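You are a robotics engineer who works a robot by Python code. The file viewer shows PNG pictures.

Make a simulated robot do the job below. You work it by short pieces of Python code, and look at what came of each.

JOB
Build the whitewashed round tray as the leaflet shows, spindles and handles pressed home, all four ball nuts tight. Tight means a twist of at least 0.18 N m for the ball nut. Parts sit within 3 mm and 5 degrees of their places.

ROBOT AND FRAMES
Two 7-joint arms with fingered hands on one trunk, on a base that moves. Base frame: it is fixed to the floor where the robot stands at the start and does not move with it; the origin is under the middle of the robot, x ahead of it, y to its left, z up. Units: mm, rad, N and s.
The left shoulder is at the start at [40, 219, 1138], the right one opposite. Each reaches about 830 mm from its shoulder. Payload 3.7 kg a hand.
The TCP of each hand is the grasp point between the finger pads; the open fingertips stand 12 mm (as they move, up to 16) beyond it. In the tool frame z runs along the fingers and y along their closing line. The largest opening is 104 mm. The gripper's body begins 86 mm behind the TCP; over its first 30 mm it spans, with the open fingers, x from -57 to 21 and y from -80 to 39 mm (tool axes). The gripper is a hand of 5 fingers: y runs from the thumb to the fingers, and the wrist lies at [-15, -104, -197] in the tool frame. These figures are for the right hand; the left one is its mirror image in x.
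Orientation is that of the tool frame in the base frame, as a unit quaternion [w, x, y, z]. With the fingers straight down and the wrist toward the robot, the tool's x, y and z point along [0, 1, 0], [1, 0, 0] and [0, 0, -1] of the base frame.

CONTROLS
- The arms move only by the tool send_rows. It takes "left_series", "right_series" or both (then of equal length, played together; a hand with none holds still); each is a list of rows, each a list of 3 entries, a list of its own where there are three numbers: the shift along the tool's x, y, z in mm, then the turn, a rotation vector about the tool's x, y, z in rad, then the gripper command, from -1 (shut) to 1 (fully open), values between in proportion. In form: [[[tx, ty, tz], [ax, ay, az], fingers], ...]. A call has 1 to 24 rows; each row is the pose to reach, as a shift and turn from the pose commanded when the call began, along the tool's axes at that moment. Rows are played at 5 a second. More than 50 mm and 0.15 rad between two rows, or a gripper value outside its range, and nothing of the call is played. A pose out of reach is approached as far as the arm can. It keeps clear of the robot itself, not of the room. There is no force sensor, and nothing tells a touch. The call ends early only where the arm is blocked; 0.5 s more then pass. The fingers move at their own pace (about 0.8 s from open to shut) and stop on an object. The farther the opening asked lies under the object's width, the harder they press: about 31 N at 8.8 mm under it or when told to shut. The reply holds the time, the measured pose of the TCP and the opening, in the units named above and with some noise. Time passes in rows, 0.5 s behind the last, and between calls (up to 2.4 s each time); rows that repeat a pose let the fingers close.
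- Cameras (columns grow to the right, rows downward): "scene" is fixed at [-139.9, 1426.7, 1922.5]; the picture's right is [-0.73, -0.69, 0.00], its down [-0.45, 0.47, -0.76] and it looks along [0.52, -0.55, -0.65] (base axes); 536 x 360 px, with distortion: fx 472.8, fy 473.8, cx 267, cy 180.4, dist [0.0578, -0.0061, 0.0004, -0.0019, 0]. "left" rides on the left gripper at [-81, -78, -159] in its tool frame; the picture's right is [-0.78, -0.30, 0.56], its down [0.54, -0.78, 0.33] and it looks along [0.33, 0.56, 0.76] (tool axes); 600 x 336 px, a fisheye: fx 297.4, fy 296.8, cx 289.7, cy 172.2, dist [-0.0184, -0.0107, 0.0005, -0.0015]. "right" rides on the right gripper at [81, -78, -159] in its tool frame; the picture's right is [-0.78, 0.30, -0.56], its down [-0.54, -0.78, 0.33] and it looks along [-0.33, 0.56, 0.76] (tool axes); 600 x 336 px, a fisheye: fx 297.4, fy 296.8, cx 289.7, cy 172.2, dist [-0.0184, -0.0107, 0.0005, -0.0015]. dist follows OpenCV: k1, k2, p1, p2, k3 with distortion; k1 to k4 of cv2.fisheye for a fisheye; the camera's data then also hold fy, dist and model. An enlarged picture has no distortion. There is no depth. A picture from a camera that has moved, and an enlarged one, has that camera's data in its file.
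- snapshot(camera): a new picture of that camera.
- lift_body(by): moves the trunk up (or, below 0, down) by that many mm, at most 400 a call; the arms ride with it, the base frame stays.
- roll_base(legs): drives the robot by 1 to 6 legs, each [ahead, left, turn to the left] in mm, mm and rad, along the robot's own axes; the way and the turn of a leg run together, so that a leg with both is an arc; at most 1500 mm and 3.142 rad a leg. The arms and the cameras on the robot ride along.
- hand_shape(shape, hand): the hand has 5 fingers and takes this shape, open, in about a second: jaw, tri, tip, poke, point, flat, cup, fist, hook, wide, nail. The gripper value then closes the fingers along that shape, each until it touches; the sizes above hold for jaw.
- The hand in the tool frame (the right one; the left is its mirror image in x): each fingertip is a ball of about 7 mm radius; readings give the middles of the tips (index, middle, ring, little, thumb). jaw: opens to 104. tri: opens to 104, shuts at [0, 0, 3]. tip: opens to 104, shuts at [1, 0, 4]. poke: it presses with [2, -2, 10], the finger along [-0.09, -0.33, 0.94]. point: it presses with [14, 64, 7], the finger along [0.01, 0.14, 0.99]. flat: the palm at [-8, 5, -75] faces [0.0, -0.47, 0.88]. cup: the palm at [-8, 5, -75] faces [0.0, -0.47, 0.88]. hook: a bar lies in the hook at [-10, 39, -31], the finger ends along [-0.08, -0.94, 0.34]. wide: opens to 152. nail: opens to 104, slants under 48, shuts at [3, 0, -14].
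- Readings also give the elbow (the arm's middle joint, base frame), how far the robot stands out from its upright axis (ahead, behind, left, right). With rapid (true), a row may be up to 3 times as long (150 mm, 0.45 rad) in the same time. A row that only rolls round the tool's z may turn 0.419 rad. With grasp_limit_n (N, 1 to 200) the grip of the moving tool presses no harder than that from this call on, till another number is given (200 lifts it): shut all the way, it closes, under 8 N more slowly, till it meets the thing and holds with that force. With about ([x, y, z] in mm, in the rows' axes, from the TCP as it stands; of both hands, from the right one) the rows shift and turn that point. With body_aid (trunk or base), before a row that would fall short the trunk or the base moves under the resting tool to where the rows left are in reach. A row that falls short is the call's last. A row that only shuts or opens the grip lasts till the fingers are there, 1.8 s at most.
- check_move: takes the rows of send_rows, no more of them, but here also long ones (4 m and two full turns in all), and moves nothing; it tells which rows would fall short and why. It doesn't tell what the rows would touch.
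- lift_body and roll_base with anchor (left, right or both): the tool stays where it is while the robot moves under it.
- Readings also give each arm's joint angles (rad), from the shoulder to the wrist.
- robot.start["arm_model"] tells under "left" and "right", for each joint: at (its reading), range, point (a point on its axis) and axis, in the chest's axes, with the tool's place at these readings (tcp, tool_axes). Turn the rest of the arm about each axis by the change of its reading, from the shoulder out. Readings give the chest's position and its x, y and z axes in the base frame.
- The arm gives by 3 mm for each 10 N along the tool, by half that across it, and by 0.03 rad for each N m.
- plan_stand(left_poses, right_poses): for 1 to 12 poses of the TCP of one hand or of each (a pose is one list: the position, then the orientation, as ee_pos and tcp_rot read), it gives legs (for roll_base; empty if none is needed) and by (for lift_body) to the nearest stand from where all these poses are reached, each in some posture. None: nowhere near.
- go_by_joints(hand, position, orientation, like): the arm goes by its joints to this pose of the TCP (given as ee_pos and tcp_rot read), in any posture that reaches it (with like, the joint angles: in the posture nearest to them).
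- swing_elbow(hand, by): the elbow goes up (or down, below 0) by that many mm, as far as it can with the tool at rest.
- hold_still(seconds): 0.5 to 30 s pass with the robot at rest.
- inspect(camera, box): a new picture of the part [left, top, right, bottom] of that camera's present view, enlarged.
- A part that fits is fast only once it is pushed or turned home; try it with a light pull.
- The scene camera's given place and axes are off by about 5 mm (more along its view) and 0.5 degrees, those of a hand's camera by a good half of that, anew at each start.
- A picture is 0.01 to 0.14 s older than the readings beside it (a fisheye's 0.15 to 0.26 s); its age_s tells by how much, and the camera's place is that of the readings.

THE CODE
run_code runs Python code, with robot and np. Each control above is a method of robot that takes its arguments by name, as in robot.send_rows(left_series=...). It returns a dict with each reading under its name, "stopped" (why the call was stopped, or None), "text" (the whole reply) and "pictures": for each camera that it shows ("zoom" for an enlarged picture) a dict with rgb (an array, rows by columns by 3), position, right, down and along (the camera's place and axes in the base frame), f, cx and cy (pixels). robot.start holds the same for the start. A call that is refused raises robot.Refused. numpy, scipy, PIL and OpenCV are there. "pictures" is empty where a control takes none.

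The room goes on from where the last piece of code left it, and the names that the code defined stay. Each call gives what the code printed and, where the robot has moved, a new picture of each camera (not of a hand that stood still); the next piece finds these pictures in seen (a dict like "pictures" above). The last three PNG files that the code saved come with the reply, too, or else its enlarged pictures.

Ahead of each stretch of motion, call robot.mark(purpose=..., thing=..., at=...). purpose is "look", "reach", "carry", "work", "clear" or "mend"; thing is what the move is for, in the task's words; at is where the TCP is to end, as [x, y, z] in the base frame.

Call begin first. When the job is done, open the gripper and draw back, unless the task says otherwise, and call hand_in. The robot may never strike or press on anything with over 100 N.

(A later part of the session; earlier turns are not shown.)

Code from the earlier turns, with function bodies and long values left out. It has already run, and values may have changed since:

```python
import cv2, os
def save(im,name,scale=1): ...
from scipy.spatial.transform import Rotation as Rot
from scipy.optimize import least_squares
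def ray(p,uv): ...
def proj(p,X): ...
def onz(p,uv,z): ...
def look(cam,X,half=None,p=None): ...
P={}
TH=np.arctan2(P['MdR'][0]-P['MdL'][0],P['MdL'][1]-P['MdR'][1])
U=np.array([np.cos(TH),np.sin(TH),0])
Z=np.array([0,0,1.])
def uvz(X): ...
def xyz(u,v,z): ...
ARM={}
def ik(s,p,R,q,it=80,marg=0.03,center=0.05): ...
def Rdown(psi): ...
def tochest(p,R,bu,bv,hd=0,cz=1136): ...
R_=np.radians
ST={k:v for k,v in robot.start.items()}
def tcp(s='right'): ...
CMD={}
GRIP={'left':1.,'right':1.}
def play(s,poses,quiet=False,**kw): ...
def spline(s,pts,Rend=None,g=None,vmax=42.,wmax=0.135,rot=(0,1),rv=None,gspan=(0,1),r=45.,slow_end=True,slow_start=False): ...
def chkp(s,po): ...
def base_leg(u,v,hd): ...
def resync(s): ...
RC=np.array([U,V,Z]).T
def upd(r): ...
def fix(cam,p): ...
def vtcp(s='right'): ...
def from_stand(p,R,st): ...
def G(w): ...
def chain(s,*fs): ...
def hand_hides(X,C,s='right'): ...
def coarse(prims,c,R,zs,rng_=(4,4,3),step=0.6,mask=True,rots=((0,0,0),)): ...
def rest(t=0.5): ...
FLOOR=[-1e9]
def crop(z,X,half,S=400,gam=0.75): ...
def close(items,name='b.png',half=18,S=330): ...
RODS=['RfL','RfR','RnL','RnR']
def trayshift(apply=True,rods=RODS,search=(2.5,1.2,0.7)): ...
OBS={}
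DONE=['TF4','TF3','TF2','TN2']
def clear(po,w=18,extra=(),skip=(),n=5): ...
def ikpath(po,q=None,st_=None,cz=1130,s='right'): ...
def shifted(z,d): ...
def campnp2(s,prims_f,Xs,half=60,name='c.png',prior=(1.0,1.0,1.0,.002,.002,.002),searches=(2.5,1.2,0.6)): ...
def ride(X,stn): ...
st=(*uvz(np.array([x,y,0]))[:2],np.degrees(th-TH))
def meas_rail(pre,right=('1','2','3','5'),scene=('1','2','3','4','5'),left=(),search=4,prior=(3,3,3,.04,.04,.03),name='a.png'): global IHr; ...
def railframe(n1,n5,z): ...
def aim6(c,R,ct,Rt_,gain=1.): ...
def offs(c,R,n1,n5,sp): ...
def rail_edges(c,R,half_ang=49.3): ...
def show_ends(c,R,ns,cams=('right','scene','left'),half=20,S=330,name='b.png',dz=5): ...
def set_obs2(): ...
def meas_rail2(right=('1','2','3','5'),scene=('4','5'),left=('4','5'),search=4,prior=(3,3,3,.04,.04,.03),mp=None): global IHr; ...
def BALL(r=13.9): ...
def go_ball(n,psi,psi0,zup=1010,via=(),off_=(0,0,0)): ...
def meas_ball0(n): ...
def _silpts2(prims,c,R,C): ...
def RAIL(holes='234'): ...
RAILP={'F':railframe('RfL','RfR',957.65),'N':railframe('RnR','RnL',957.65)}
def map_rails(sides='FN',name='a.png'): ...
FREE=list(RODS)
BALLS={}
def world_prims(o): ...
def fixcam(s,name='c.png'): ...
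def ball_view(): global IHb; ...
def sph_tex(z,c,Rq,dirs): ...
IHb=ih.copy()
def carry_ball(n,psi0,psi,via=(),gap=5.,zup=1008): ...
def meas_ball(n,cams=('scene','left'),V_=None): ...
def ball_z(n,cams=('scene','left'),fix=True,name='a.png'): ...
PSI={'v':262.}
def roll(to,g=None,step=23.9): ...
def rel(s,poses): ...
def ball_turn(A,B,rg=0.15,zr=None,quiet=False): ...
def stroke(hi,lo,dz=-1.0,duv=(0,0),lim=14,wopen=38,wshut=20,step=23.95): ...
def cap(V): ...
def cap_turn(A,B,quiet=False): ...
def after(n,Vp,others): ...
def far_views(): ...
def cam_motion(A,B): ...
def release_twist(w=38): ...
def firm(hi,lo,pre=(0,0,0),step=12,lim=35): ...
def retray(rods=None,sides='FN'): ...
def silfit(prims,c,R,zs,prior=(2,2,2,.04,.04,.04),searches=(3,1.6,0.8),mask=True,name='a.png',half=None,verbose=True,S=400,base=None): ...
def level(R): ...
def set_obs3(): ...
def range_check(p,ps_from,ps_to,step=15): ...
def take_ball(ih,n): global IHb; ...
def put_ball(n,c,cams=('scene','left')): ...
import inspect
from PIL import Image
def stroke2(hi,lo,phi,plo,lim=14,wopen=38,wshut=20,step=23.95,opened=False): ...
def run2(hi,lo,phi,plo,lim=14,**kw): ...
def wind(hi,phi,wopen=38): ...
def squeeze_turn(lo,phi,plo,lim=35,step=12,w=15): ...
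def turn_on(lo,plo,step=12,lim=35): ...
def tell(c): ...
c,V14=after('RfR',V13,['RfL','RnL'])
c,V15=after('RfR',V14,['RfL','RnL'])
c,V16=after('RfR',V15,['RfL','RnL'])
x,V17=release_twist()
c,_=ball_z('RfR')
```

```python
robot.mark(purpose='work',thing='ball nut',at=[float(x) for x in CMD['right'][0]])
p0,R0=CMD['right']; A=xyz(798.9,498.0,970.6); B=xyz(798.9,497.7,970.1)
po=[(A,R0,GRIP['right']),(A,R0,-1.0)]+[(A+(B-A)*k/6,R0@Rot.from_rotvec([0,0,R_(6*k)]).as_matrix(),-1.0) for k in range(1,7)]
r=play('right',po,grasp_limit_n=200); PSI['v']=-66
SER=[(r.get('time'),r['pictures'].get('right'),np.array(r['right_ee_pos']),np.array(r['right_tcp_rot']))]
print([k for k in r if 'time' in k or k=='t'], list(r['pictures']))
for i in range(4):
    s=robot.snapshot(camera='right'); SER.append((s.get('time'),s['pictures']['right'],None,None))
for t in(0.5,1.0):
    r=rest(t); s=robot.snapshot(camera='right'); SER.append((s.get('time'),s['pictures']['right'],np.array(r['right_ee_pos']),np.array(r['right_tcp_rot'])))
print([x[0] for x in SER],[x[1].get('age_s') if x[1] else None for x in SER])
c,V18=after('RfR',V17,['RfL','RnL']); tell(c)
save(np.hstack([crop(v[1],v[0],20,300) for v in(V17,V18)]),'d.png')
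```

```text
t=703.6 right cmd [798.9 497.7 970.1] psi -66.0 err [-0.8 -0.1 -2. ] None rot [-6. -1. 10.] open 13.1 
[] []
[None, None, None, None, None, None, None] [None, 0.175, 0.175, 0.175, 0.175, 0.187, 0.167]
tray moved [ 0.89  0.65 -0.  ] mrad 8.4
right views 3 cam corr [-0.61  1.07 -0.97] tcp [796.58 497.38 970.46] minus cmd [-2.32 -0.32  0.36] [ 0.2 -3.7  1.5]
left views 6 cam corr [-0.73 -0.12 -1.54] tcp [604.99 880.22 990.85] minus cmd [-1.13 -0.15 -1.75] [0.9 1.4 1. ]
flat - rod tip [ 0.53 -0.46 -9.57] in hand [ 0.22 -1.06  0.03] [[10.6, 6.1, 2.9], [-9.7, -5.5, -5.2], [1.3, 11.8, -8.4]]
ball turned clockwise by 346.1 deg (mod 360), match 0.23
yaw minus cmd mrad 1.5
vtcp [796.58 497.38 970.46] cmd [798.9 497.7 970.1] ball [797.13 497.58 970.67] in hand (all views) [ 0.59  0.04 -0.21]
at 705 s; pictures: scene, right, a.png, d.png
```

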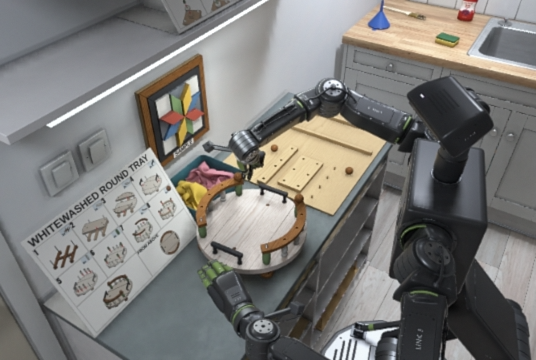

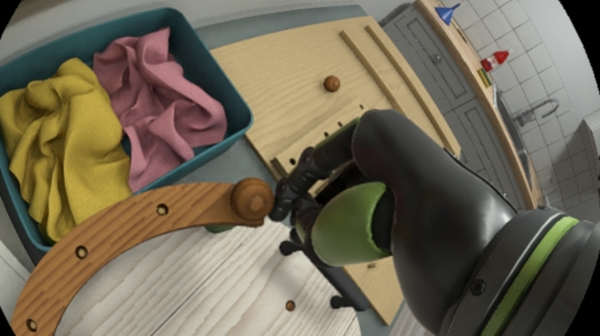

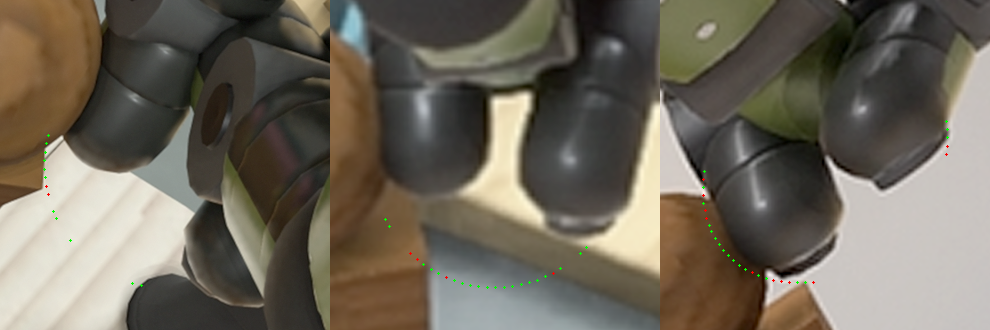

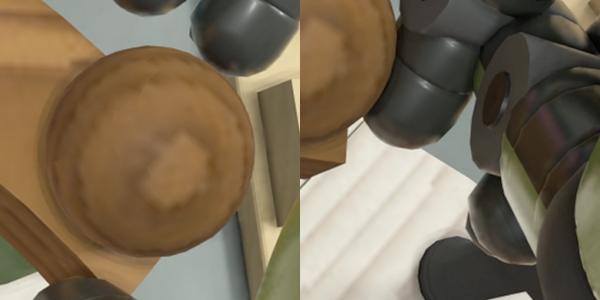

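```python
s=robot.inspect(camera='scene',box=[170,150,350,290]); Image.fromarray(s['pictures']['zoom']['rgb']).save('/tmp/a.png')
s=robot.snapshot(camera='left'); Image.fromarray(s['pictures']['left']['rgb']).resize((1200,672)).save('/tmp/b.png')
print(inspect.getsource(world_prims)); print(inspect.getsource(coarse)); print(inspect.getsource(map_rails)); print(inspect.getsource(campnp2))
print({k:uvz(v).round(1) for k,v in P.items()})
```

```text
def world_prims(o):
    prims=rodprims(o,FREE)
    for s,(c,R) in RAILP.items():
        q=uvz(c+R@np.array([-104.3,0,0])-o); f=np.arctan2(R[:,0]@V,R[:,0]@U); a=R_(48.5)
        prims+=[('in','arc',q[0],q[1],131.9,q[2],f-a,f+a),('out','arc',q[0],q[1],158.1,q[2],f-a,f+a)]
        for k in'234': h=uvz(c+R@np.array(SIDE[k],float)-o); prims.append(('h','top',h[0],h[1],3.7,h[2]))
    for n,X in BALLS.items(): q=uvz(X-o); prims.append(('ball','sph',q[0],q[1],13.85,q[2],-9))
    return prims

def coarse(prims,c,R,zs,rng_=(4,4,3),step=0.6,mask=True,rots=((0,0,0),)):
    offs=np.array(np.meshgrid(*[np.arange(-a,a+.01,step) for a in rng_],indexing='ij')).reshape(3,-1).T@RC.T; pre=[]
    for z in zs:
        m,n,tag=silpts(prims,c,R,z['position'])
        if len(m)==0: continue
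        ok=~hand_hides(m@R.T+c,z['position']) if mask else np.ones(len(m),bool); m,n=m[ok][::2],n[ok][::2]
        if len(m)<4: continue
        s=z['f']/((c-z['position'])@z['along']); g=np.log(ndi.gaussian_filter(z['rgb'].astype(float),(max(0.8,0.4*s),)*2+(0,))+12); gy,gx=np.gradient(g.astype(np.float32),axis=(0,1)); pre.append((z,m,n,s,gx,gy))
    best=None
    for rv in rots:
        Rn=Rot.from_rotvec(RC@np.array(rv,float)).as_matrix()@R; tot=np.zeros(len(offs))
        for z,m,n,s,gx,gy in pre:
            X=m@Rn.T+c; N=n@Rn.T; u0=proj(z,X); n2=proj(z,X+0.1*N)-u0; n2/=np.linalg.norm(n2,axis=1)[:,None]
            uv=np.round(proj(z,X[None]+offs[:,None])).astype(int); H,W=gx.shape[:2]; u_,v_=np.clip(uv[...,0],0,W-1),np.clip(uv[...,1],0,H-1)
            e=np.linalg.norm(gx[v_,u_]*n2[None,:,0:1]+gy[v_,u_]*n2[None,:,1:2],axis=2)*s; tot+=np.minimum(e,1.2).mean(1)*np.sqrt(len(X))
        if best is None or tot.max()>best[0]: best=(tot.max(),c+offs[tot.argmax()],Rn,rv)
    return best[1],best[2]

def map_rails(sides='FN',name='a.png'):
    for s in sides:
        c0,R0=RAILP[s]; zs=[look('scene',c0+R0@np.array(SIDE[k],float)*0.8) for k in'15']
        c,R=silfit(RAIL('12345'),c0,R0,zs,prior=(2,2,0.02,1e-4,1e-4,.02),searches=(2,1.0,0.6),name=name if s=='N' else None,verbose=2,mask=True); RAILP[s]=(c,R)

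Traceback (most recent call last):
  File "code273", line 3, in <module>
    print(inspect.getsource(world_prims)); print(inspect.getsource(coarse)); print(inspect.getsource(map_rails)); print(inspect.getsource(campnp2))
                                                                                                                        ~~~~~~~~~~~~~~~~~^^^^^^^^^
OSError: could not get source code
at 705 s; pictures: a.png, b.png
```

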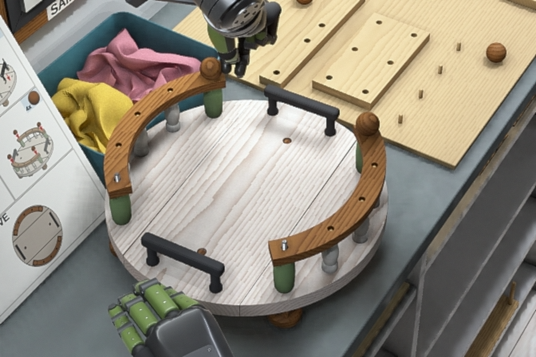

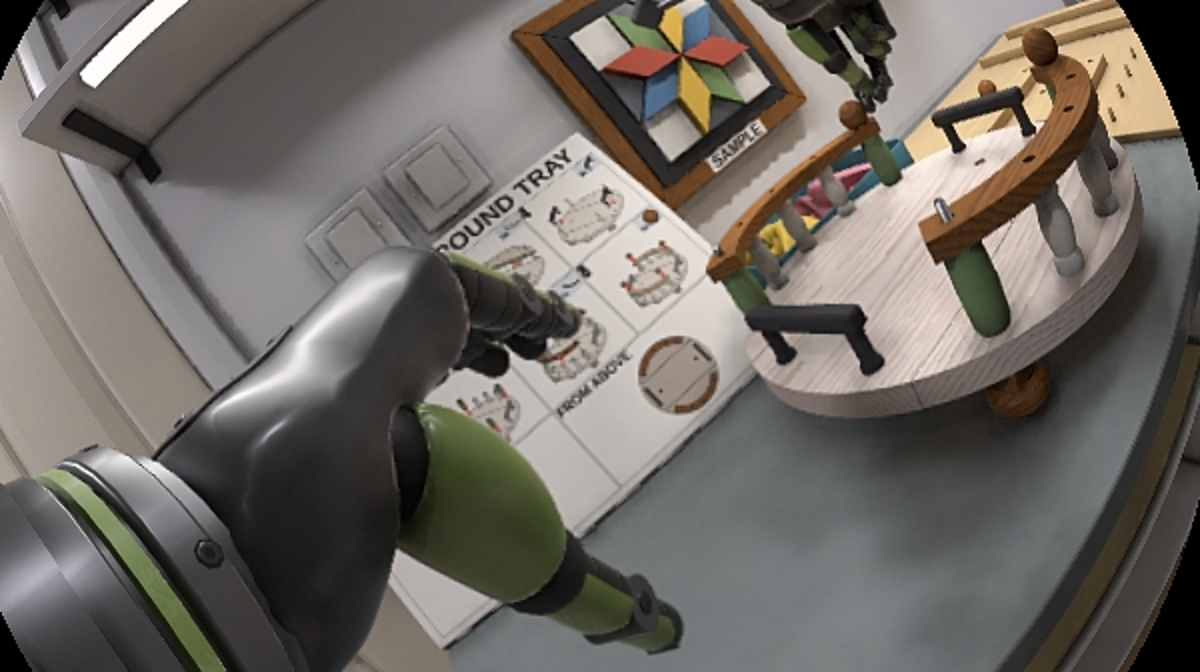

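```python
z=fix('scene',robot.inspect(camera='scene',box=[170,150,350,290])['pictures']['zoom'])
a=onz(z,np.array([211,69.]),969.3); b=onz(z,np.array([367,124.]),969.3); print(uvz(a),uvz(b),{k:uvz(v).round(1) for k,v in BALLS.items()})
def move_tray(c,d,o):
    mv=lambda X:np.r_[(c+d@(X-o))[:2],X[2]]
    for n in RODS+DONE+['p'+h for h in DONE]: P[n]=mv(P[n])
    for s in RAILP: RAILP[s]=(mv(RAILP[s][0]),d@RAILP[s][1])
    for n in BALLS: BALLS[n]=mv(BALLS[n])
import copy
KEEP=copy.deepcopy((dict(P),dict(RAILP),dict(BALLS)))
a0,b0=BALLS['RfR'],BALLS['RnR']; ang=np.arctan2(*(a-b)[1::-1])-np.arctan2(*(a0-b0)[1::-1]); print(np.degrees(ang),np.linalg.norm(a-b),np.linalg.norm(a0-b0))
move_tray((a+b)/2,Rot.from_rotvec([0,0,ang]).as_matrix(),(a0+b0)/2)
retray(); retray(); trayshift(apply=False,rods=FREE)
print({k:uvz(P[k]).round(1) for k in RODS},{k:uvz(v).round(1) for k,v in BALLS.items()}, 'centre',uvz(np.mean([P[n] for n in RODS],0)).round(1),'was',uvz(np.mean([KEEP[0][n] for n in RODS],0)).round(1))
fixcam('right'); fixcam('left',None)
close([('scene',P[n]) for n in RODS],half=25,S=300)
```

```text
[821.45 506.19 969.3 ] [614.46 494.17 969.3 ] {'RnR': array([588.2, 502.2, 969.3]), 'RfR': array([796.4, 498.3, 969.5])}
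4.379011782379543 207.33876736288093 208.2693584854884
tray moved [ 0.36 -0.55  0.01] mrad -2.6
tray moved [ 0.   -0.01  0.01] mrad -0.2
tray moved [0.25 0.02 0.  ] mrad 2.6
{'RfL': array([811. , 706.1, 968. ]), 'RfR': array([822.3, 505.1, 967.9]), 'RnL': array([603. , 694.5, 968. ]), 'RnR': array([614.2, 493.5, 968. ])} {'RnR': array([614.1, 493.9, 969.3]), 'RfR': array([822. , 505.4, 969.5])} centre [712.6 599.8 968. ] was [694.2 600.6 968. ]
right views 3 cam corr [-0.01  1.23  1.03] tcp [797.29 496.97 972.8 ] minus cmd [-1.61 -0.73  2.7 ] [-3.1 -3.8  2.6]
left views 6 cam corr [ 0.1 -0.1 -0.5] tcp [605.99 879.63 992.36] minus cmd [-0.13 -0.73 -0.24] [-2.  -1.2 -1.1]
at 705 s; pictures: c.png, b.png
```

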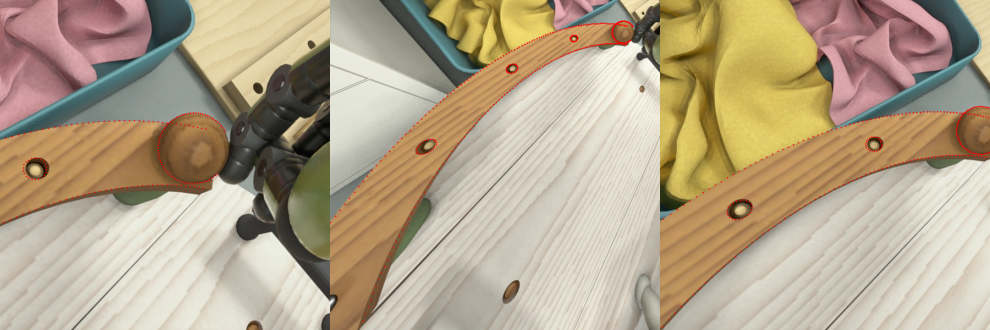

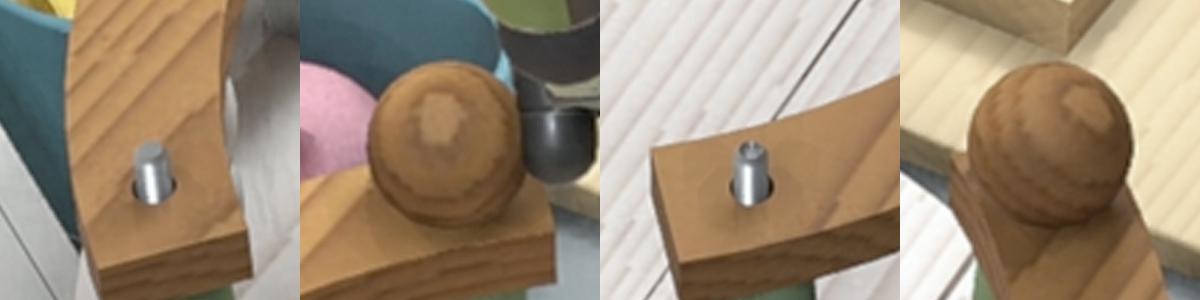

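```python
s0=robot.start['pictures']['scene']['rgb']; s1=robot.snapshot(camera='scene')['pictures']['scene']['rgb']
cr=lambda im:cv2.resize(im[160:260,160:280],None,fx=5,fy=5,interpolation=cv2.INTER_CUBIC)
save(np.hstack([cr(s0),cr(s1)]),'a.png')
g0,g1=[cv2.cvtColor(cr(x),cv2.COLOR_RGB2GRAY) for x in(s0,s1)]
pts=cv2.goodFeaturesToTrack(g0,60,0.02,15,mask=cv2.rectangle(np.zeros_like(g0),(90,60),(330,230),255,-1)); q,ok,e=cv2.calcOpticalFlowPyrLK(g0,g1,pts,None,winSize=(41,41),maxLevel=3)
print(np.c_[pts[:,0],(q-pts)[:,0]/5].round(2)[:25])
z=look('right',BALLS['RfR'],half=30); c,_=coarse(BALL(13.85),BALLS['RfR'],RC,[z],rng_=(2.4,2.4,0),step=0.3,mask=False); V18=(c,z,vtcp()); cap_turn(V17,V18)
print(uvz(c), vtcp()[1].T@(c-vtcp()[0]))
```

```text
[[248.   152.     1.2    6.16]
 [297.    94.    -0.72  -0.06]
 [177.   228.    -1.46  -0.14]
 [270.   178.    -7.77 -11.79]
 [ 99.   169.    -0.39  -0.64]
 [130.   228.     0.05   0.18]
 [136.   199.    -0.95  -0.79]
 [128.   101.    -0.68  -0.52]
 [301.    79.    -0.77  -0.04]
 [202.   115.    -0.65  -0.03]
 [236.    62.    -0.66  -0.23]
 [111.   137.    -0.96  -0.48]
 [108.   188.    -0.74  -0.93]
 [274.   162.   -18.32 -14.4 ]
 [291.   172.    -9.88  -3.08]
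 [316.   143.    -8.22  -0.87]
 [236.   123.    -1.06  -0.18]
 [277.   192.    -5.63  -7.38]
 [193.   209.     9.13  19.32]
 [316.    88.    -0.95  -0.04]
 [192.    78.    -0.66  -0.44]
 [253.   168.    -1.44  -0.2 ]
 [116.   201.    -0.86  -1.07]
 [151.   134.    -1.15  -0.36]
 [235.   190.     0.74   7.73]]
ball turned clockwise by 25.0 deg (mod 360), match 0.92
[822.02 505.65 969.45] [26.11  2.18  3.41]
at 705 s; pictures: a.png
```

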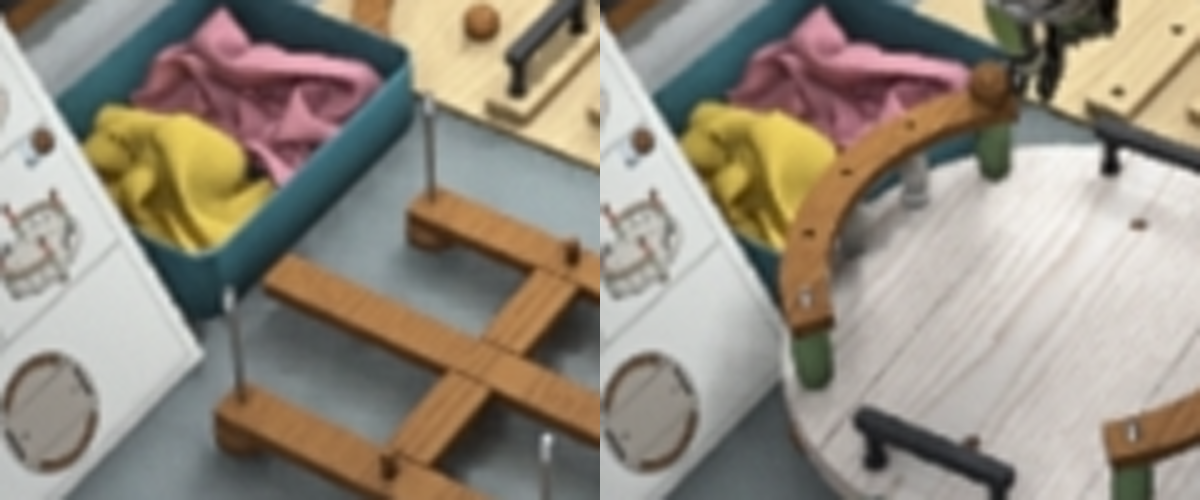

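```python
set_obs3()
def yaw_range(p,st_,ps0,q0=None,cz=1130):
    q=np.array(ST['right_joint angles']) if q0 is None else q0; a=ARM['right']
    q,e,_=ik('right',*tochest(p,Rdown(R_(ps0)),st_[0],st_[1],R_(st_[2]),cz),q,it=80); out=[]
    if e>2: return None
    for s in(-1,1):
        qq=q.copy(); ps=ps0
        while abs(ps-ps0)<260:
            q2,e,_=ik('right',*tochest(p,Rdown(R_(ps+s*10)),st_[0],st_[1],R_(st_[2]),cz),qq,it=30)
            if e>1.5 or np.minimum(q2-a['lo'],a['hi']-q2).min()<0.02: break
            qq=q2; ps+=s*10
        out.append(ps)
    return out
print(ST['chest'] if 'chest' in ST else [k for k in ST if 'chest' in k])
pp=lambda n:np.r_[P[n][:2],973]
for st_ in[st,(232,520,22),(232,560,22),(232,600,22),(232,560,30),(232,600,30),(232,640,22),(232,520,30)]:
    print(np.round(st_),{n:yaw_range(pp(n),st_,50) for n in['RnL','RfL','RnR','RfR']},{n:yaw_range(np.r_[P[n][:2],865],st_,20) for n in['B2','B4']})
print({n:uvz(P[n]).round(1) for n in['B2','B4']})
for i in range(2,7):
    print(i,end=' '); cam_motion([fix('right',SER[1][1])],[fix('right',SER[i][1])])
```

```text
['chest position', 'chest axes']
[228. 476.  14.] {'RnL': [-30, 180], 'RfL': [-10, 90], 'RnR': [-80, 260], 'RfR': [-80, 130]} {'B2': [20, 280], 'B4': [-120, 90]}
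[232 520  22] {'RnL': [-70, 210], 'RfL': [-60, 120], 'RnR': None, 'RfR': [-100, 150]} {'B2': [10, 270], 'B4': [-140, 100]}
[232 560  22] {'RnL': [-70, 230], 'RfL': [-70, 130], 'RnR': None, 'RfR': [-110, 150]} {'B2': [-10, 200], 'B4': [-140, 90]}
[232 600  22] {'RnL': [-70, 270], 'RfL': [-80, 140], 'RnR': None, 'RfR': [-120, 150]} {'B2': [-30, 190], 'B4': [-130, 70]}
[232 560  30] {'RnL': [-70, 280], 'RfL': [-70, 150], 'RnR': None, 'RfR': [-110, 160]} {'B2': None, 'B4': [-150, 100]}
[232 600  30] {'RnL': [-60, 280], 'RfL': [-90, 160], 'RnR': None, 'RfR': [-110, 160]} {'B2': None, 'B4': [-150, 80]}
[232 640  22] {'RnL': [-70, 270], 'RfL': [-90, 150], 'RnR': None, 'RfR': [-120, 150]} {'B2': [-40, 180], 'B4': [-130, 60]}
[232 520  30] {'RnL': [-70, 230], 'RfL': [-70, 140], 'RnR': None, 'RfR': [-110, 160]} {'B2': [10, 20], 'B4': [-150, 110]}
{'B2': array([584.7, 170.7, 861.6]), 'B4': array([874.5, 195. , 862.7])}
2 hand moved mm [ 0.08  0.   -0.1 ] mrad [-0.29  0.38  0.12] sd [0.06 0.03 0.1  0.17 0.47 0.13] n 102 -> twist about -0.00 N m
3 hand moved mm [ 0.12  0.01 -0.2 ] mrad [-0.49  0.6   0.19] sd [0.07 0.04 0.1  0.2  0.49 0.15] n 90 -> twist about -0.01 N m
4 hand moved mm [ 0.14  0.   -0.21] mrad [-0.51  0.7   0.2 ] sd [0.07 0.04 0.11 0.2  0.49 0.15] n 89 -> twist about -0.01 N m
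5 hand moved mm [ 0.36 -0.08 -0.02] mrad [-0.88  0.54 -2.04] sd [0.07 0.04 0.1  0.18 0.49 0.14] n 92 -> twist about 0.07 N m
6 hand moved mm [-3.57 -1.2   0.98] mrad [ 0.61 -1.61 -4.66] sd [0.31 0.16 0.4  0.68 1.91 0.53] n 73 -> twist about 0.16 N m
at 705 s; pictures: none, as the robot has not moved
```

```python
save(np.vstack([np.hstack([cv2.resize(SER[i][1]['rgb'][140:300,200:400],None,fx=2.2,fy=2.2,interpolation=cv2.INTER_CUBIC) for i in r_]) for r_ in((1,2,3),(4,5,6))]),'a.png')
for x in SER:
    if x[2] is not None: print(uvz(x[2]).round(1),(1000*Rot.from_matrix(Rot.from_quat(np.r_[x[3][1:],x[3][0]]).as_matrix()@CMD['right'][1].T).as_rotvec()).round(1))
print(ST['text'])
```

```text
[798.1 497.6 968.1] [-5.7 -1.8  9.6]
[798.1 497.5 968. ] [-2.5  1.3 12.1]
[797.3 495.  970.3] [-0.7 -4.4  1.3]
clock: 705.1
left_ee_pos: [410.9, 986.7, 992.6]
left_tcp_rot: [0.274, 0.752, 0.564, 0.205]
left_opening: 97.9
left_shape: jaw
left_fingertips: [[-6.5, 57.0, 3.1], [12.1, 59.4, 5.0], [28.7, 59.1, 1.6], [43.3, 56.3, -20.0], [0.7, -59.2, 3.1]]
left_joint angles: [1.895, 1.635, -2.068, 1.995, 2.8, -0.361, -1.388]
left_elbow: [-70.8, 1014.9, 1126.1]
right_ee_pos: [677.8, 649.0, 970.3]
right_tcp_rot: [0.001, 0.951, 0.309, 0.002]
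right_opening: 4.8
right_shape: tri
right_fingertips: [[10.6, 6.1, 2.9], [-9.7, -5.5, -5.2], [-24.7, -3.9, -66.1], [-36.1, -5.1, -71.7], [1.3, 11.8, -8.4]]
right_joint angles: [1.855, 0.15, -1.932, 1.222, 1.494, -1.847, 2.354]
right_elbow: [544.9, 437.6, 1214.4]
trunk travel left (down, up): [-370.0, 102.0]
robot x, y, heading: [124.7, 513.1, 0.444]
stands out: [589.0, 362.0, 601.0, 322.0]
chest position: [125.7, 515.9, 1133.4]
chest axes: [[0.9017, 0.4323, -0.0019], [-0.4323, 0.9017, -0.0017], [0.001, 0.0023, 1.0]]
at 705 s; pictures: a.png
```

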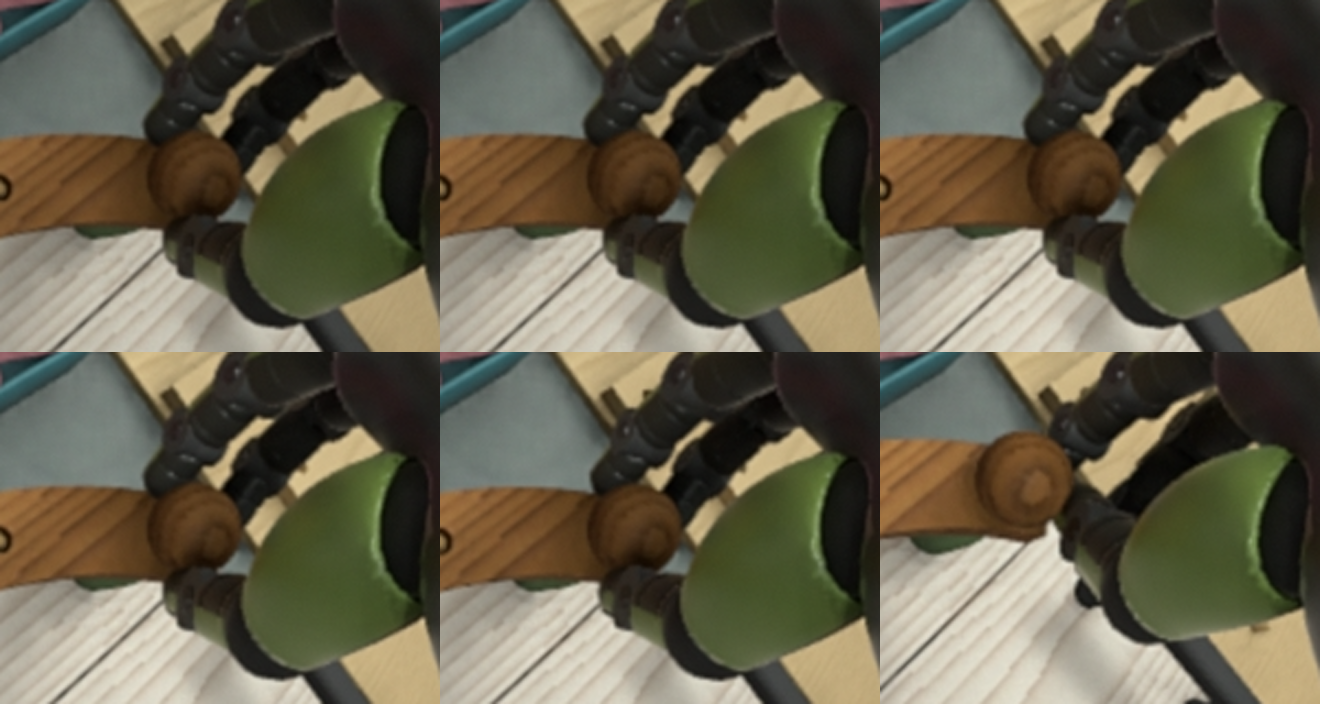

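```python
def cam_motion2(A,B,excl=None,quiet=False,win=21):
    """as cam_motion, but leaves out the tray (and what excl says); A,B lists of pictures"""
    rows=[];rhs=[]; p,Rt=vtcp(); cen=uvz(np.mean([P[n] for n in RODS],0)); used=[]
    for za,zb in zip(A,B):
        a,b=[cv2.cvtColor(np.ascontiguousarray(z['rgb']),cv2.COLOR_RGB2GRAY) for z in(za,zb)]
        pts=cv2.goodFeaturesToTrack(a,500,0.005,6)
        q,ok,err=cv2.calcOpticalFlowPyrLK(a,b,pts,None,winSize=(win,win),maxLevel=3); q2,ok2,_=cv2.calcOpticalFlowPyrLK(b,a,q,None,winSize=(win,win),maxLevel=3)
        for u0,u1,k,u2 in zip(pts[:,0],q[:,0],ok[:,0],q2[:,0]):
            if not k or np.linalg.norm(u2-u0)>0.2: continue
            if a.shape[1]==600 and np.hypot(u0[0]-290,u0[1]-172)>285: continue
            o,d=ray(za,u0); X=o+d*2500
            if d[2]<-0.05:
                if any(np.hypot(*(uvz(onz(za,u0,h))-cen)[:2])<195 for h in(880,920,960)): continue
                Xt=onz(za,u0,855); w=uvz(Xt)
                if w[0]>840 and 370<w[1]<720: continue
                X=Xt if 530<w[0]<1048 and w[1]>-150 else onz(za,u0,0) if w[0]<=530 else o+d*(1048-o@U)/(d@U) if w[0]>=1048 else o+d*1500
                if np.linalg.norm(X-o)>2500: X=o+d*2500
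            if hand_hides(X[None],o)[0] or (excl and excl(u0)): continue
            J=[(proj(za,X-(RC@e[:3]*1.0+np.cross(RC@e[3:]*1e-3,X-p))*0.1)-proj(za,X))/0.1 for e in np.eye(6)]
            rows.append(np.array(J).T); rhs.append(u1-u0); used.append(u0)
    J=np.vstack(rows); y=np.concatenate(rhs); f=least_squares(lambda x:J@x-y,np.zeros(6),loss='cauchy',f_scale=0.15); sd=np.sqrt(np.diag(np.linalg.inv(J.T@J)))*max(0.05,np.median(np.abs(f.fun))*1.5)
    if not quiet: print('hand moved mm',f.x[:3].round(2),'mrad',f.x[3:].round(2),'sd',sd.round(2),'n',len(y)//2,'-> twist about %.2f N m'%(-f.x[5]/30))
    return f.x,np.array(used)
now=robot.snapshot(camera='right')['pictures']['right']
ex=lambda u:u[0]>255 and u[1]>100 and (u[0]<500 or u[1]>185)
for k,f in[(i,SER[i][1]) for i in range(2,7)]+[('now',now)]:
    print(k,end=' '); x,used=cam_motion2([fix('right',SER[1][1])],[fix('right',f)],excl=ex)
im=SER[1][1]['rgb'].copy()
for u in used: cv2.circle(im,(int(u[0]),int(u[1])),2,(255,0,0),-1)
save(im,'a.png')
```

```text
2 hand moved mm [ 0.04 -0.11 -0.08] mrad [-0.2   0.69  0.16] sd [0.1  0.16 0.19 0.14 0.33 0.11] n 82 -> twist about -0.01 N m
3 hand moved mm [ 0.37 -0.35 -0.87] mrad [-0.82  1.33  0.12] sd [0.2  0.3  0.36 0.27 0.63 0.2 ] n 68 -> twist about -0.00 N m
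4 hand moved mm [-0.41  0.58  0.97] mrad [ 0.41 -0.02  0.58] sd [0.23 0.34 0.4  0.3  0.74 0.24] n 65 -> twist about -0.02 N m
5 hand moved mm [-0.1   0.23  0.63] mrad [-0.45 -0.35 -1.8 ] sd [0.19 0.29 0.35 0.27 0.66 0.2 ] n 67 -> twist about 0.06 N m
6 hand moved mm [-1.09 -0.14  0.42] mrad [-0.21 -3.4  -8.6 ] sd [0.26 0.37 0.45 0.36 0.96 0.28] n 54 -> twist about 0.29 N m
now hand moved mm [ 0.92 -3.03  1.25] mrad [  1.54  -5.75 -12.2 ] sd [0.11 0.18 0.21 0.16 0.38 0.11] n 83 -> twist about 0.41 N m
at 705 s; pictures: a.png
```

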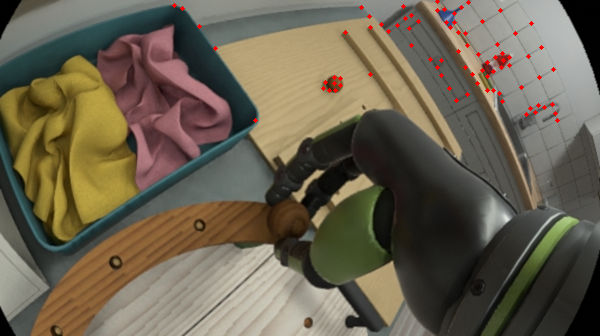

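```python
fixcam('right',None)
zs=[look('right',P['B4'],half=30),look('scene',P['B4'])]
FLOOR[0]=-1e9
c,R=coarse(BALL(13.85),P['B4'],RC,zs,rng_=(4,4,3),mask=False)
c,R=silfit(BALL(13.85),c,RC,zs,prior=(4,4,3,1e-4,1e-4,1e-4),mask=False,name='a.png',searches=(2,1.2,0.7),verbose=2,S=400); print(uvz(c))
close([('right',P['B4']),('scene',P['B4']),('scene',P['B2']),('left',P['B4'])],half=30,S=330)
for st_ in[(231,575,24),(231,590,24)]:
    print(np.round(st_),{n:yaw_range(pp(n),st_,50) for n in['RnL','RfL']},{n:yaw_range(np.r_[P[n][:2],865],st_,100) for n in['B2']},yaw_range(pp('RnR'),st_,120))
print({k:(uvz(a).round(),uvz(b).round(),r) for k,(a,b,r) in OBS.items()})
```

```text
right views 3 cam corr [-0.01  1.23  1.05] tcp [797.29 496.97 972.81] minus cmd [-1.61 -0.73  2.71] [-3.1 -3.8  2.6]
fit [875.54 193.72 863.21] tilt(u,v) mrad [-0.  0.] x-axis deg 0.00 sd [0.12 0.43 0.31] [0. 0. 0.]
   right {'b': (90, 0.04)}
   scene {'b': (83, -0.33)}
[875.54 193.72 863.21]
[231 575  24] {'RnL': [-70, 270], 'RfL': [-70, 140]} {'B2': [-20, 200]} [70, 270]
[231 590  24] {'RnL': [-70, 270], 'RfL': [-80, 140]} {'B2': [-30, 190]} [70, 270]
{'RfL': (array([811., 706., 895.]), array([811., 706., 968.]), 3), 'RfR': (array([822., 505., 895.]), array([822., 505., 968.]), 3), 'RnL': (array([603., 695., 895.]), array([603., 695., 968.]), 3), 'RnR': (array([614., 493., 895.]), array([614., 493., 968.]), 3), 'TF4': (array([850., 551., 896.]), array([850., 551., 944.]), 9), 'TF4p': (array([850., 551., 896.]), array([850., 551., 953.]), 3), 'TF3': (array([858., 606., 896.]), array([858., 606., 944.]), 9), 'TF3p': (array([858., 606., 896.]), array([858., 606., 953.]), 3), 'TF2': (array([845., 660., 896.]), array([845., 660., 944.]), 9), 'TF2p': (array([845., 660., 896.]), array([845., 660., 953.]),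 3), 'TN2': (array([581., 538., 896.]), array([581., 538., 944.]), 9), 'TN2p': (array([581., 538., 896.]), array([581., 538., 953.]), 3), 'TN4': (array([575., 646., 896.]), array([575., 646., 944.]), 9), 'TN4p': (array([575., 646., 896.]), array([575., 646., 953.]), 3), 'TN3': (array([568., 591., 896.]), array([568., 591., 944.]), 9), 'TN3p': (array([568., 591., 896.]), array([568., 591., 953.]), 3), 'handle737': (array([635., 737., 927.]), array([755., 737., 927.]), 10), 'handle461': (array([635., 461., 927.]), array([755., 461., 927.]), 10), 'railF0': (array([811., 706., 945.]), array([845., 660., 945.]), 14), 'railF1': (array([845., 660., 945.]), array([858., 606., 945.]), 14), 'railF2': (array([858., 606., 945.]), array([851., 551., 945.]), 14), 'railF3': (array([851., 551., 945.]), array([822., 505., 945.]), 14), 'railN0': (array([603., 695., 945.]), array([576., 646., 945.]), 14), 'railN1': (array([576., 646., 945.]), array([568., 591., 945.]), 14), 'railN2': (array([568., 591., 945.]), array([582., 538., 945.]), 14), 'railN3': (array([582., 538., 945.]), array([614., 493., 945.]), 14), 'ballRnR': (array([614., 494., 969.]), array([614., 494., 969.]), 14), 'ballRfR': (array([822., 505., 969.]), array([822., 505., 970.]), 14)}
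at 705 s; pictures: a.png, b.png
```

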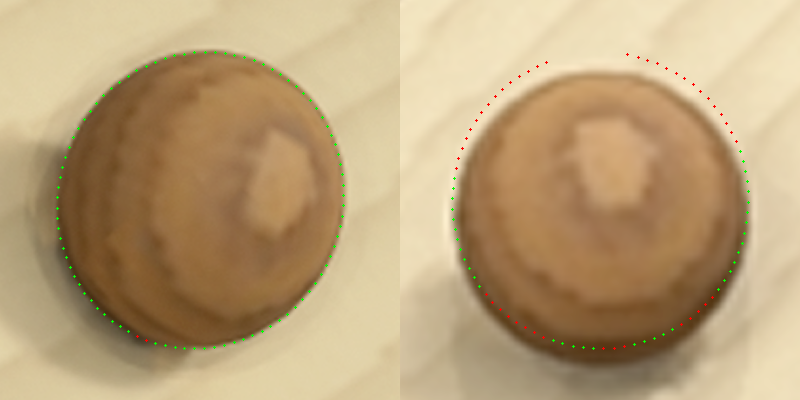

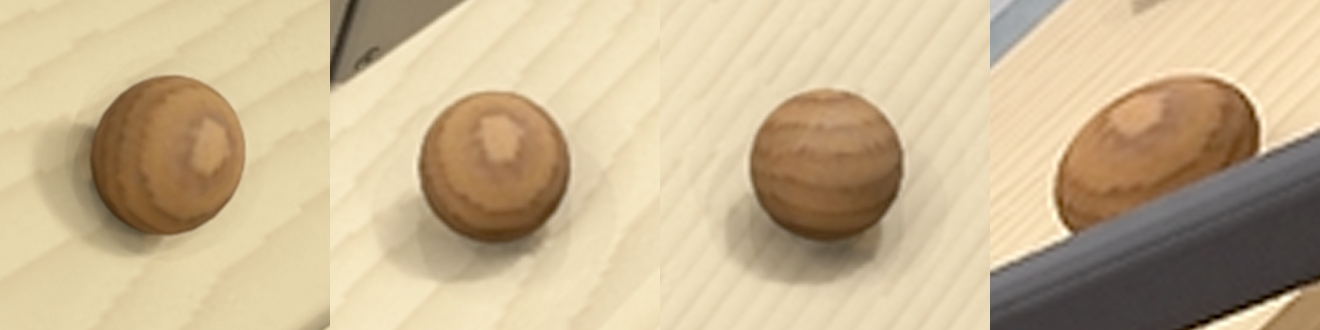

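```python
for k in[k for k in OBS if k.startswith('handle')]: del OBS[k]
cen=np.mean([P[n] for n in RODS],0); Qt=Rot.from_rotvec([0,0,np.arctan2(*(P['RfR']-P['RnR'])[1::-1])]).as_matrix()
def handles_obs():
    cen=np.mean([P[n] for n in RODS],0); Qt=Rot.from_rotvec([0,0,np.arctan2(*(P['RfR']-P['RnR'])[1::-1])]).as_matrix()
    for k in[k for k in OBS if k.startswith('handle')]: del OBS[k]
    for s in(-1,1): OBS['handle%d'%s]=(np.r_[(cen+Qt@np.array([-60,138*s,0]))[:2],927],np.r_[(cen+Qt@np.array([60,138*s,0]))[:2],927],10)
handles_obs()
P['B4']=xyz(875.0,195.0,861.6)
p0,R0=CMD['right']; psi=60; tgt=P['B4'].copy(); tgt[2]=864.9
robot.mark(purpose='reach',thing='ball nut',at=[float(x) for x in tgt])
first=[(p0-3*R0[:,0]+2*Z,R0,G(12)),(p0-5*R0[:,0]+9*Z,R0,G(26))]
po=chain('right',first,lambda s:spline(s,[np.r_[first[-1][0][:2],1012],np.r_[tgt[:2],985],tgt],rv=R_(psi+66)*Z,r=40,rot=(0.15,0.8),g=G(42),gspan=(0.0,0.3)))
po[-1]=(po[-1][0],Rdown(R_(psi)),po[-1][2]); clear(po[2:],w=42); print(len(po)); assert chkp('right',po)
play('right',po); PSI['v']=psi; rest()
c,ih=meas_ball0('B4')
```

```text
closest: [((2, 20), ('thumb', 'counter')), ((3, 20), ('index', 'counter')), ((27, 0), ('thumb', 'ballRfR')), ((40, 0), ('thumb', 'RfR')), ((40, 20), ('mid', 'counter'))]
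23
23 rows: every row is in reach
t=711.2 right cmd [875.  195.  864.9] psi 60.0 err [-1.2 -0.4 -0.4] None rot [-2.  1.  2.] open 40.2 
fit [874.57 193.93 861.49] tilt(u,v) mrad [ 0. -0.] x-axis deg 0.00 sd [0.14 0.1  0.1 ] [0. 0. 0.]
   right {'b': (90, -0.04)}
in hand [-1.78 -1.02  2.8 ] tips [[8.6, 27.6, 4.4], [-9.4, 28.4, 3.6], [0.2, -28.7, 3.3]]
at 712 s; pictures: scene, right, a.png
```

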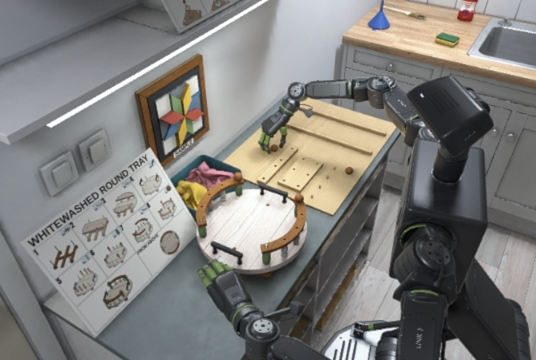

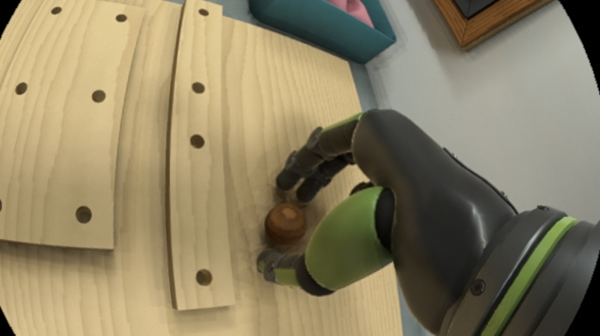

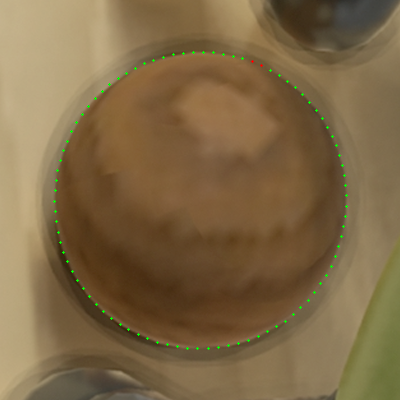

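```python
V0,V2,x=take_ball(ih,'RfL')
```

```text
t=713.3 right cmd [876.6 193.4 865.3] psi 60.0 err [-1.2  1.  -1.6] None rot [-2.  1.  2.] open 23.8 
t=714.4 right cmd [876.6 193.4 891.3] psi 60.0 err [-2.4  0.3  0.8] None rot [-3. -1.  2.] open 23.2 
lifted [-0.03  0.71  2.19] [[8.9, 15.3, 3.3], [-8.8, 18.1, 3.1], [0.3, -19.4, 3.3]]
ball in hand: tilt mrad [-40.  -2.] turn about tool z deg -0.6 match 0.80
at 715 s; pictures: scene, right, d.png
```

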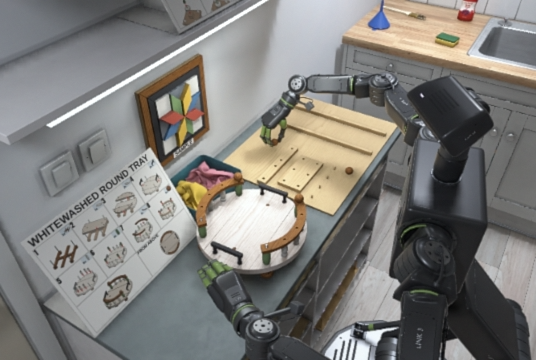

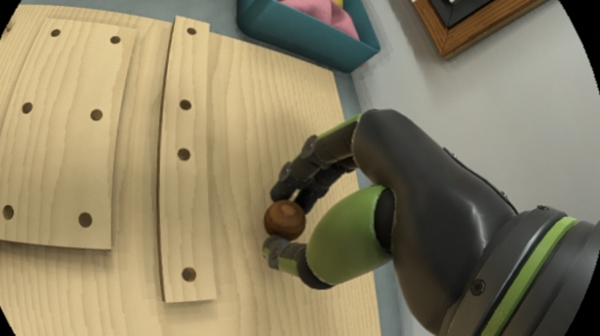

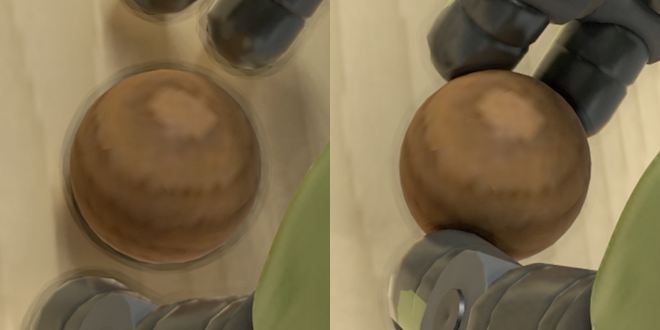

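```python
NST=(231,585,24); psi=128
pt,Rn=from_stand(np.r_[P['RfL'][:2],1012],Rdown(R_(psi)),NST); psn=psi-(NST[2]-st[2]); print(uvz(pt),psn,np.abs(Rn-Rdown(R_(psn))).max())
p0=CMD['right'][0]
po=spline('right',[np.r_[p0[:2]+0.15*(pt-p0)[:2],1005],pt],rv=R_(psn-PSI['v'])*Z,r=50,rot=(0.3,0.95)); po[-1]=(pt,Rdown(R_(psn)),po[-1][2])
clear(po,w=28,extra=[(IHb,13,'ball')]); ikpath(po); assert chkp('right',po); play('right',po); PSI['v']=psn; rest()
s=robot.inspect(camera='right',box=[300,0,560,150]); Image.fromarray(s['pictures']['zoom']['rgb']).save('/tmp/a.png')
```

```text
[ 820.42  489.85 1012.  ] 117.51612532176961 2.220446049250313e-16
closest: [((16, 11), ('ball', 'ballRfR')), ((19, 11), ('index', 'ballRfR')), ((28, 11), ('ball', 'RfR')), ((29, 11), ('thumb', 'ballRfR')), ((31, 10), ('index', 'RfR'))]
ik: worst err 0 least margin (0.29, 5, 10)
12 rows: every row is in reach
t=718.4 right cmd [ 820.4  489.8 1012. ] psi 117.5 err [-1.6 -1.1 -0.7] None rot [-2. -0. -1.] open 23.2
at 719 s; pictures: scene, right, a.png
```

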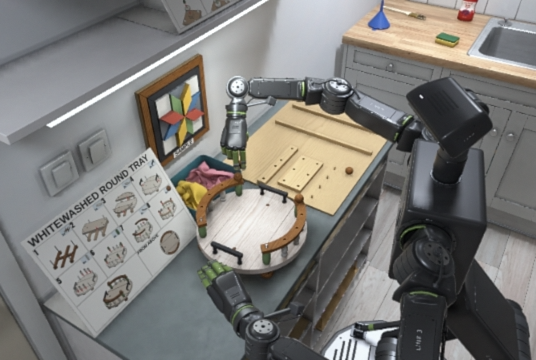

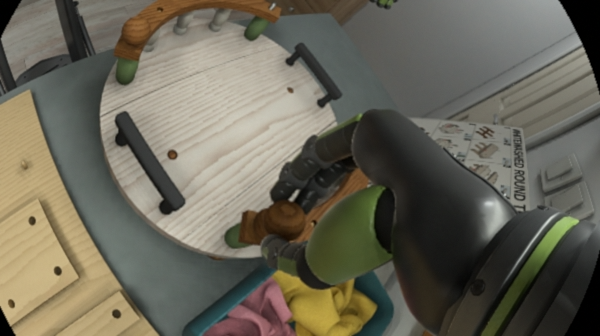

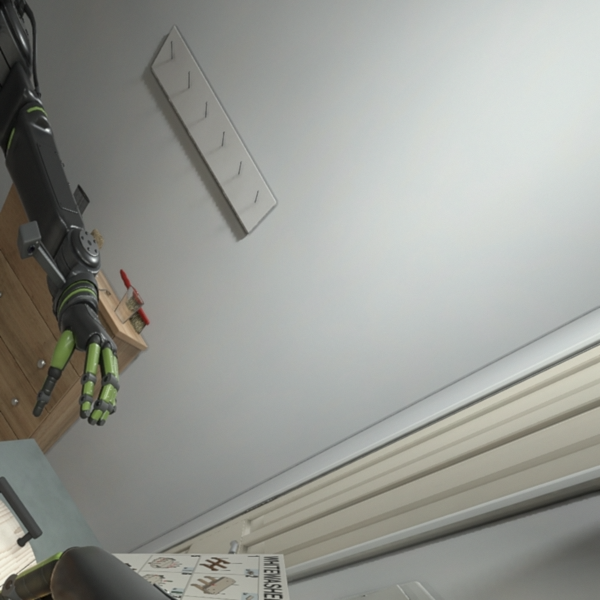

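```python
leg=base_leg(*NST); print(leg)
r=upd(robot.roll_base(legs=[[float(x) for x in leg]])); print(r['stopped'],r['text'][:200]); rest()
x,y,th=ST['robot x, y, heading']; w=uvz(np.array([x,y,0])); st=(w[0],w[1],np.degrees(th-TH)); print(st)
print(uvz(tcp()[0]),uvz(tcp('left')[0]))
fixcam('right'); resync('right')
s=robot.snapshot(camera='left'); Image.fromarray(s['pictures']['left']['rgb']).save('/tmp/a.png')
```

```text
[37.84354455757653, 102.14058598047106, 0.18297813150158154]
None clock: 720.7
left_ee_pos: [298.0, 1138.6, 992.0]
left_tcp_rot: [0.254, 0.697, 0.631, 0.228]
left_opening: 97.9
left_shape: jaw
left_fingertips: [[-6.5, 57.0, 3.1], [12.1, 59.4, 5.0], [28.7, 59.1, 1.6]
(np.float64(229.90618095758583), np.float64(586.8626142100874), np.float64(24.115844531689834))
[ 808.36  705.82 1011.8 ] [ 527.04 1052.62  991.7 ]
right views 5 cam corr [0.64 0.14 0.36] tcp [ 809.53  706.84 1011.89] minus cmd [-10.89 217.    -0.11] [ -1.3   0.7 183.1]
right resync [ 809.5  706.8 1011.9] psi 128.01 z [   -0.6    -1.4 -1000. ]
at 721 s; pictures: scene, right, left, c.png, a.png
```

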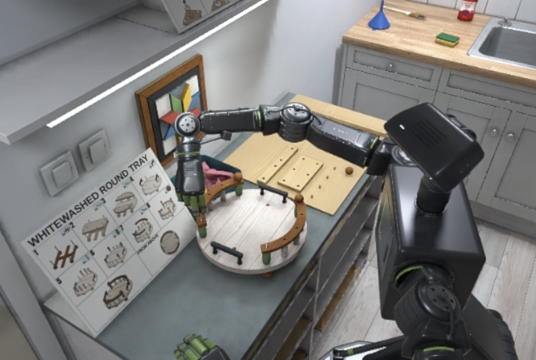

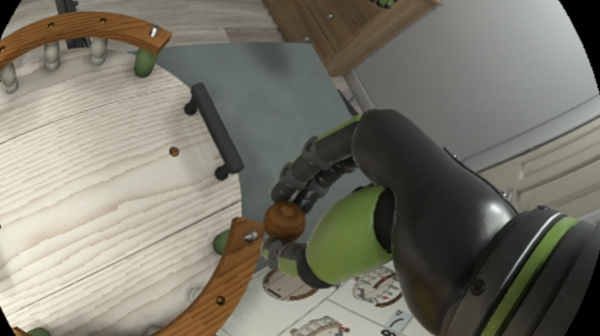

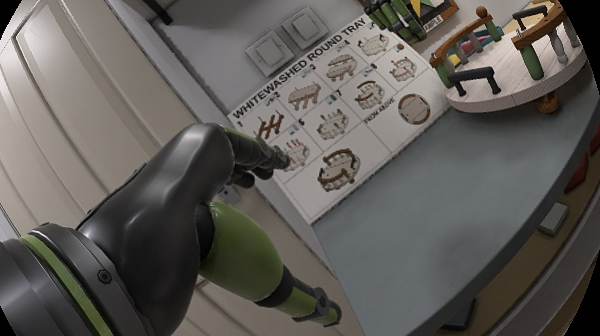

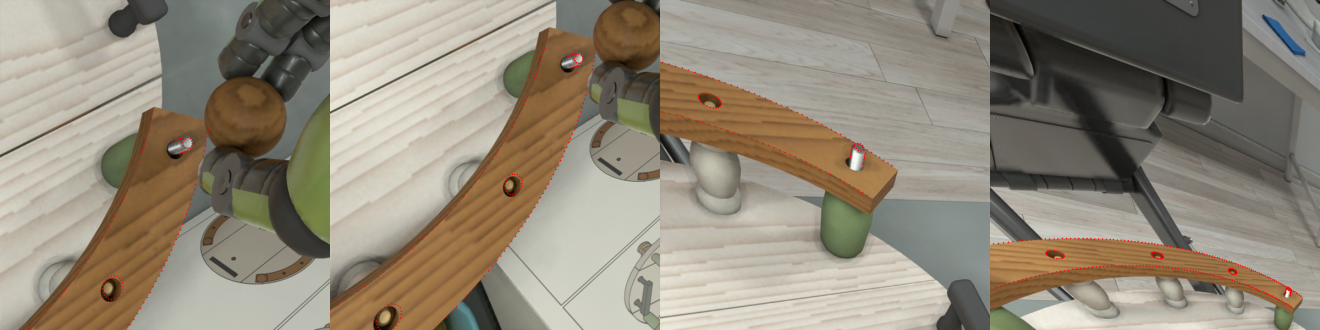

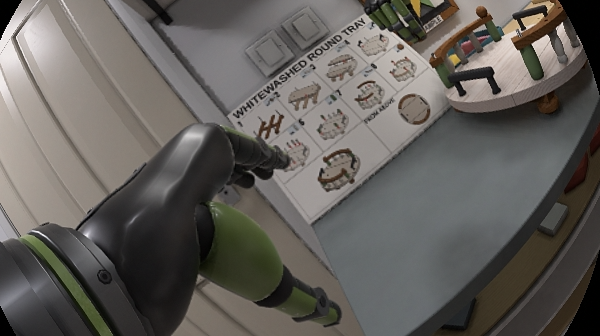

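```python
PSI['v']=128; fixcam('left',None); resync('left'); trayshift(apply=False,rods=['RnL'])
Vt=ball_view(); print(IHb)
Rp=Rdown(R_(128)); pt=P['RfL']+(12.3+4)*Z-Rp@np.array([0.0,0.7,2.6])
po=spline('right',[pt],Rend=Rp); assert chkp('right',po); play('right',po); rest()
c,V3=meas_ball('RfL',V_=V2); tell(c)
```

```text
left views 4 cam corr [ 1.27 -0.71 -0.06] tcp [ 528.38 1051.36  991.93] minus cmd [-77.74 171.    -0.67] [ -1.2  -1.  183.6]
left resync [ 528.4 1051.4  991.9] psi -17.57 z [ 612.1 -197.9 -765.6]
tray moved [ 0.07 -0.18  0.  ] mrad 0.6
[-0.57  0.66  3.29]
2 rows: every row is in reach
t=722.3 right cmd [811.5 705.6 986.9] psi 128.0 err [-0.5 -0.7  0.3] None rot [-2.  1. -0.] open 22.6 
right views 4 cam corr [-0.25  1.15 -0.47] tcp [811.02 706.44 986.6 ] minus cmd [-0.45  0.84 -0.31] [-2.9  0.5  2.7]
left views 4 cam corr [ 1.15 -0.26 -0.13] tcp [ 528.33 1051.48  992.06] minus cmd [-0.04  0.12  0.13] [ 0.  -0.   0.2]
in hand [-0.77  0.51  2.93] hand cam: flat - rod tip [0.27 1.15 3.36]
ball in hand: tilt mrad [ 1. -8.] turn about tool z deg -0.6 match 0.72
fit [811.29 706.98 984.11] tilt(u,v) mrad [-0.  0.] x-axis deg 0.00 sd [0.12 0.15 0.2 ] [0. 0. 0.]
   right {'b': (64, 0.0)}
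   scene {'b': (1, 0.5)}
   left {'b': (17, -0.05)}
all views: flat - rod tip [0.25 0.83 3.81]
vtcp [811.02 706.44 986.6 ] cmd [811.47 705.59 986.91] ball [811.29 706.98 984.11] in hand (all views) [-0.55  0.26  2.48]
at 723 s; pictures: scene, right, c.png, a.png, b.png
```

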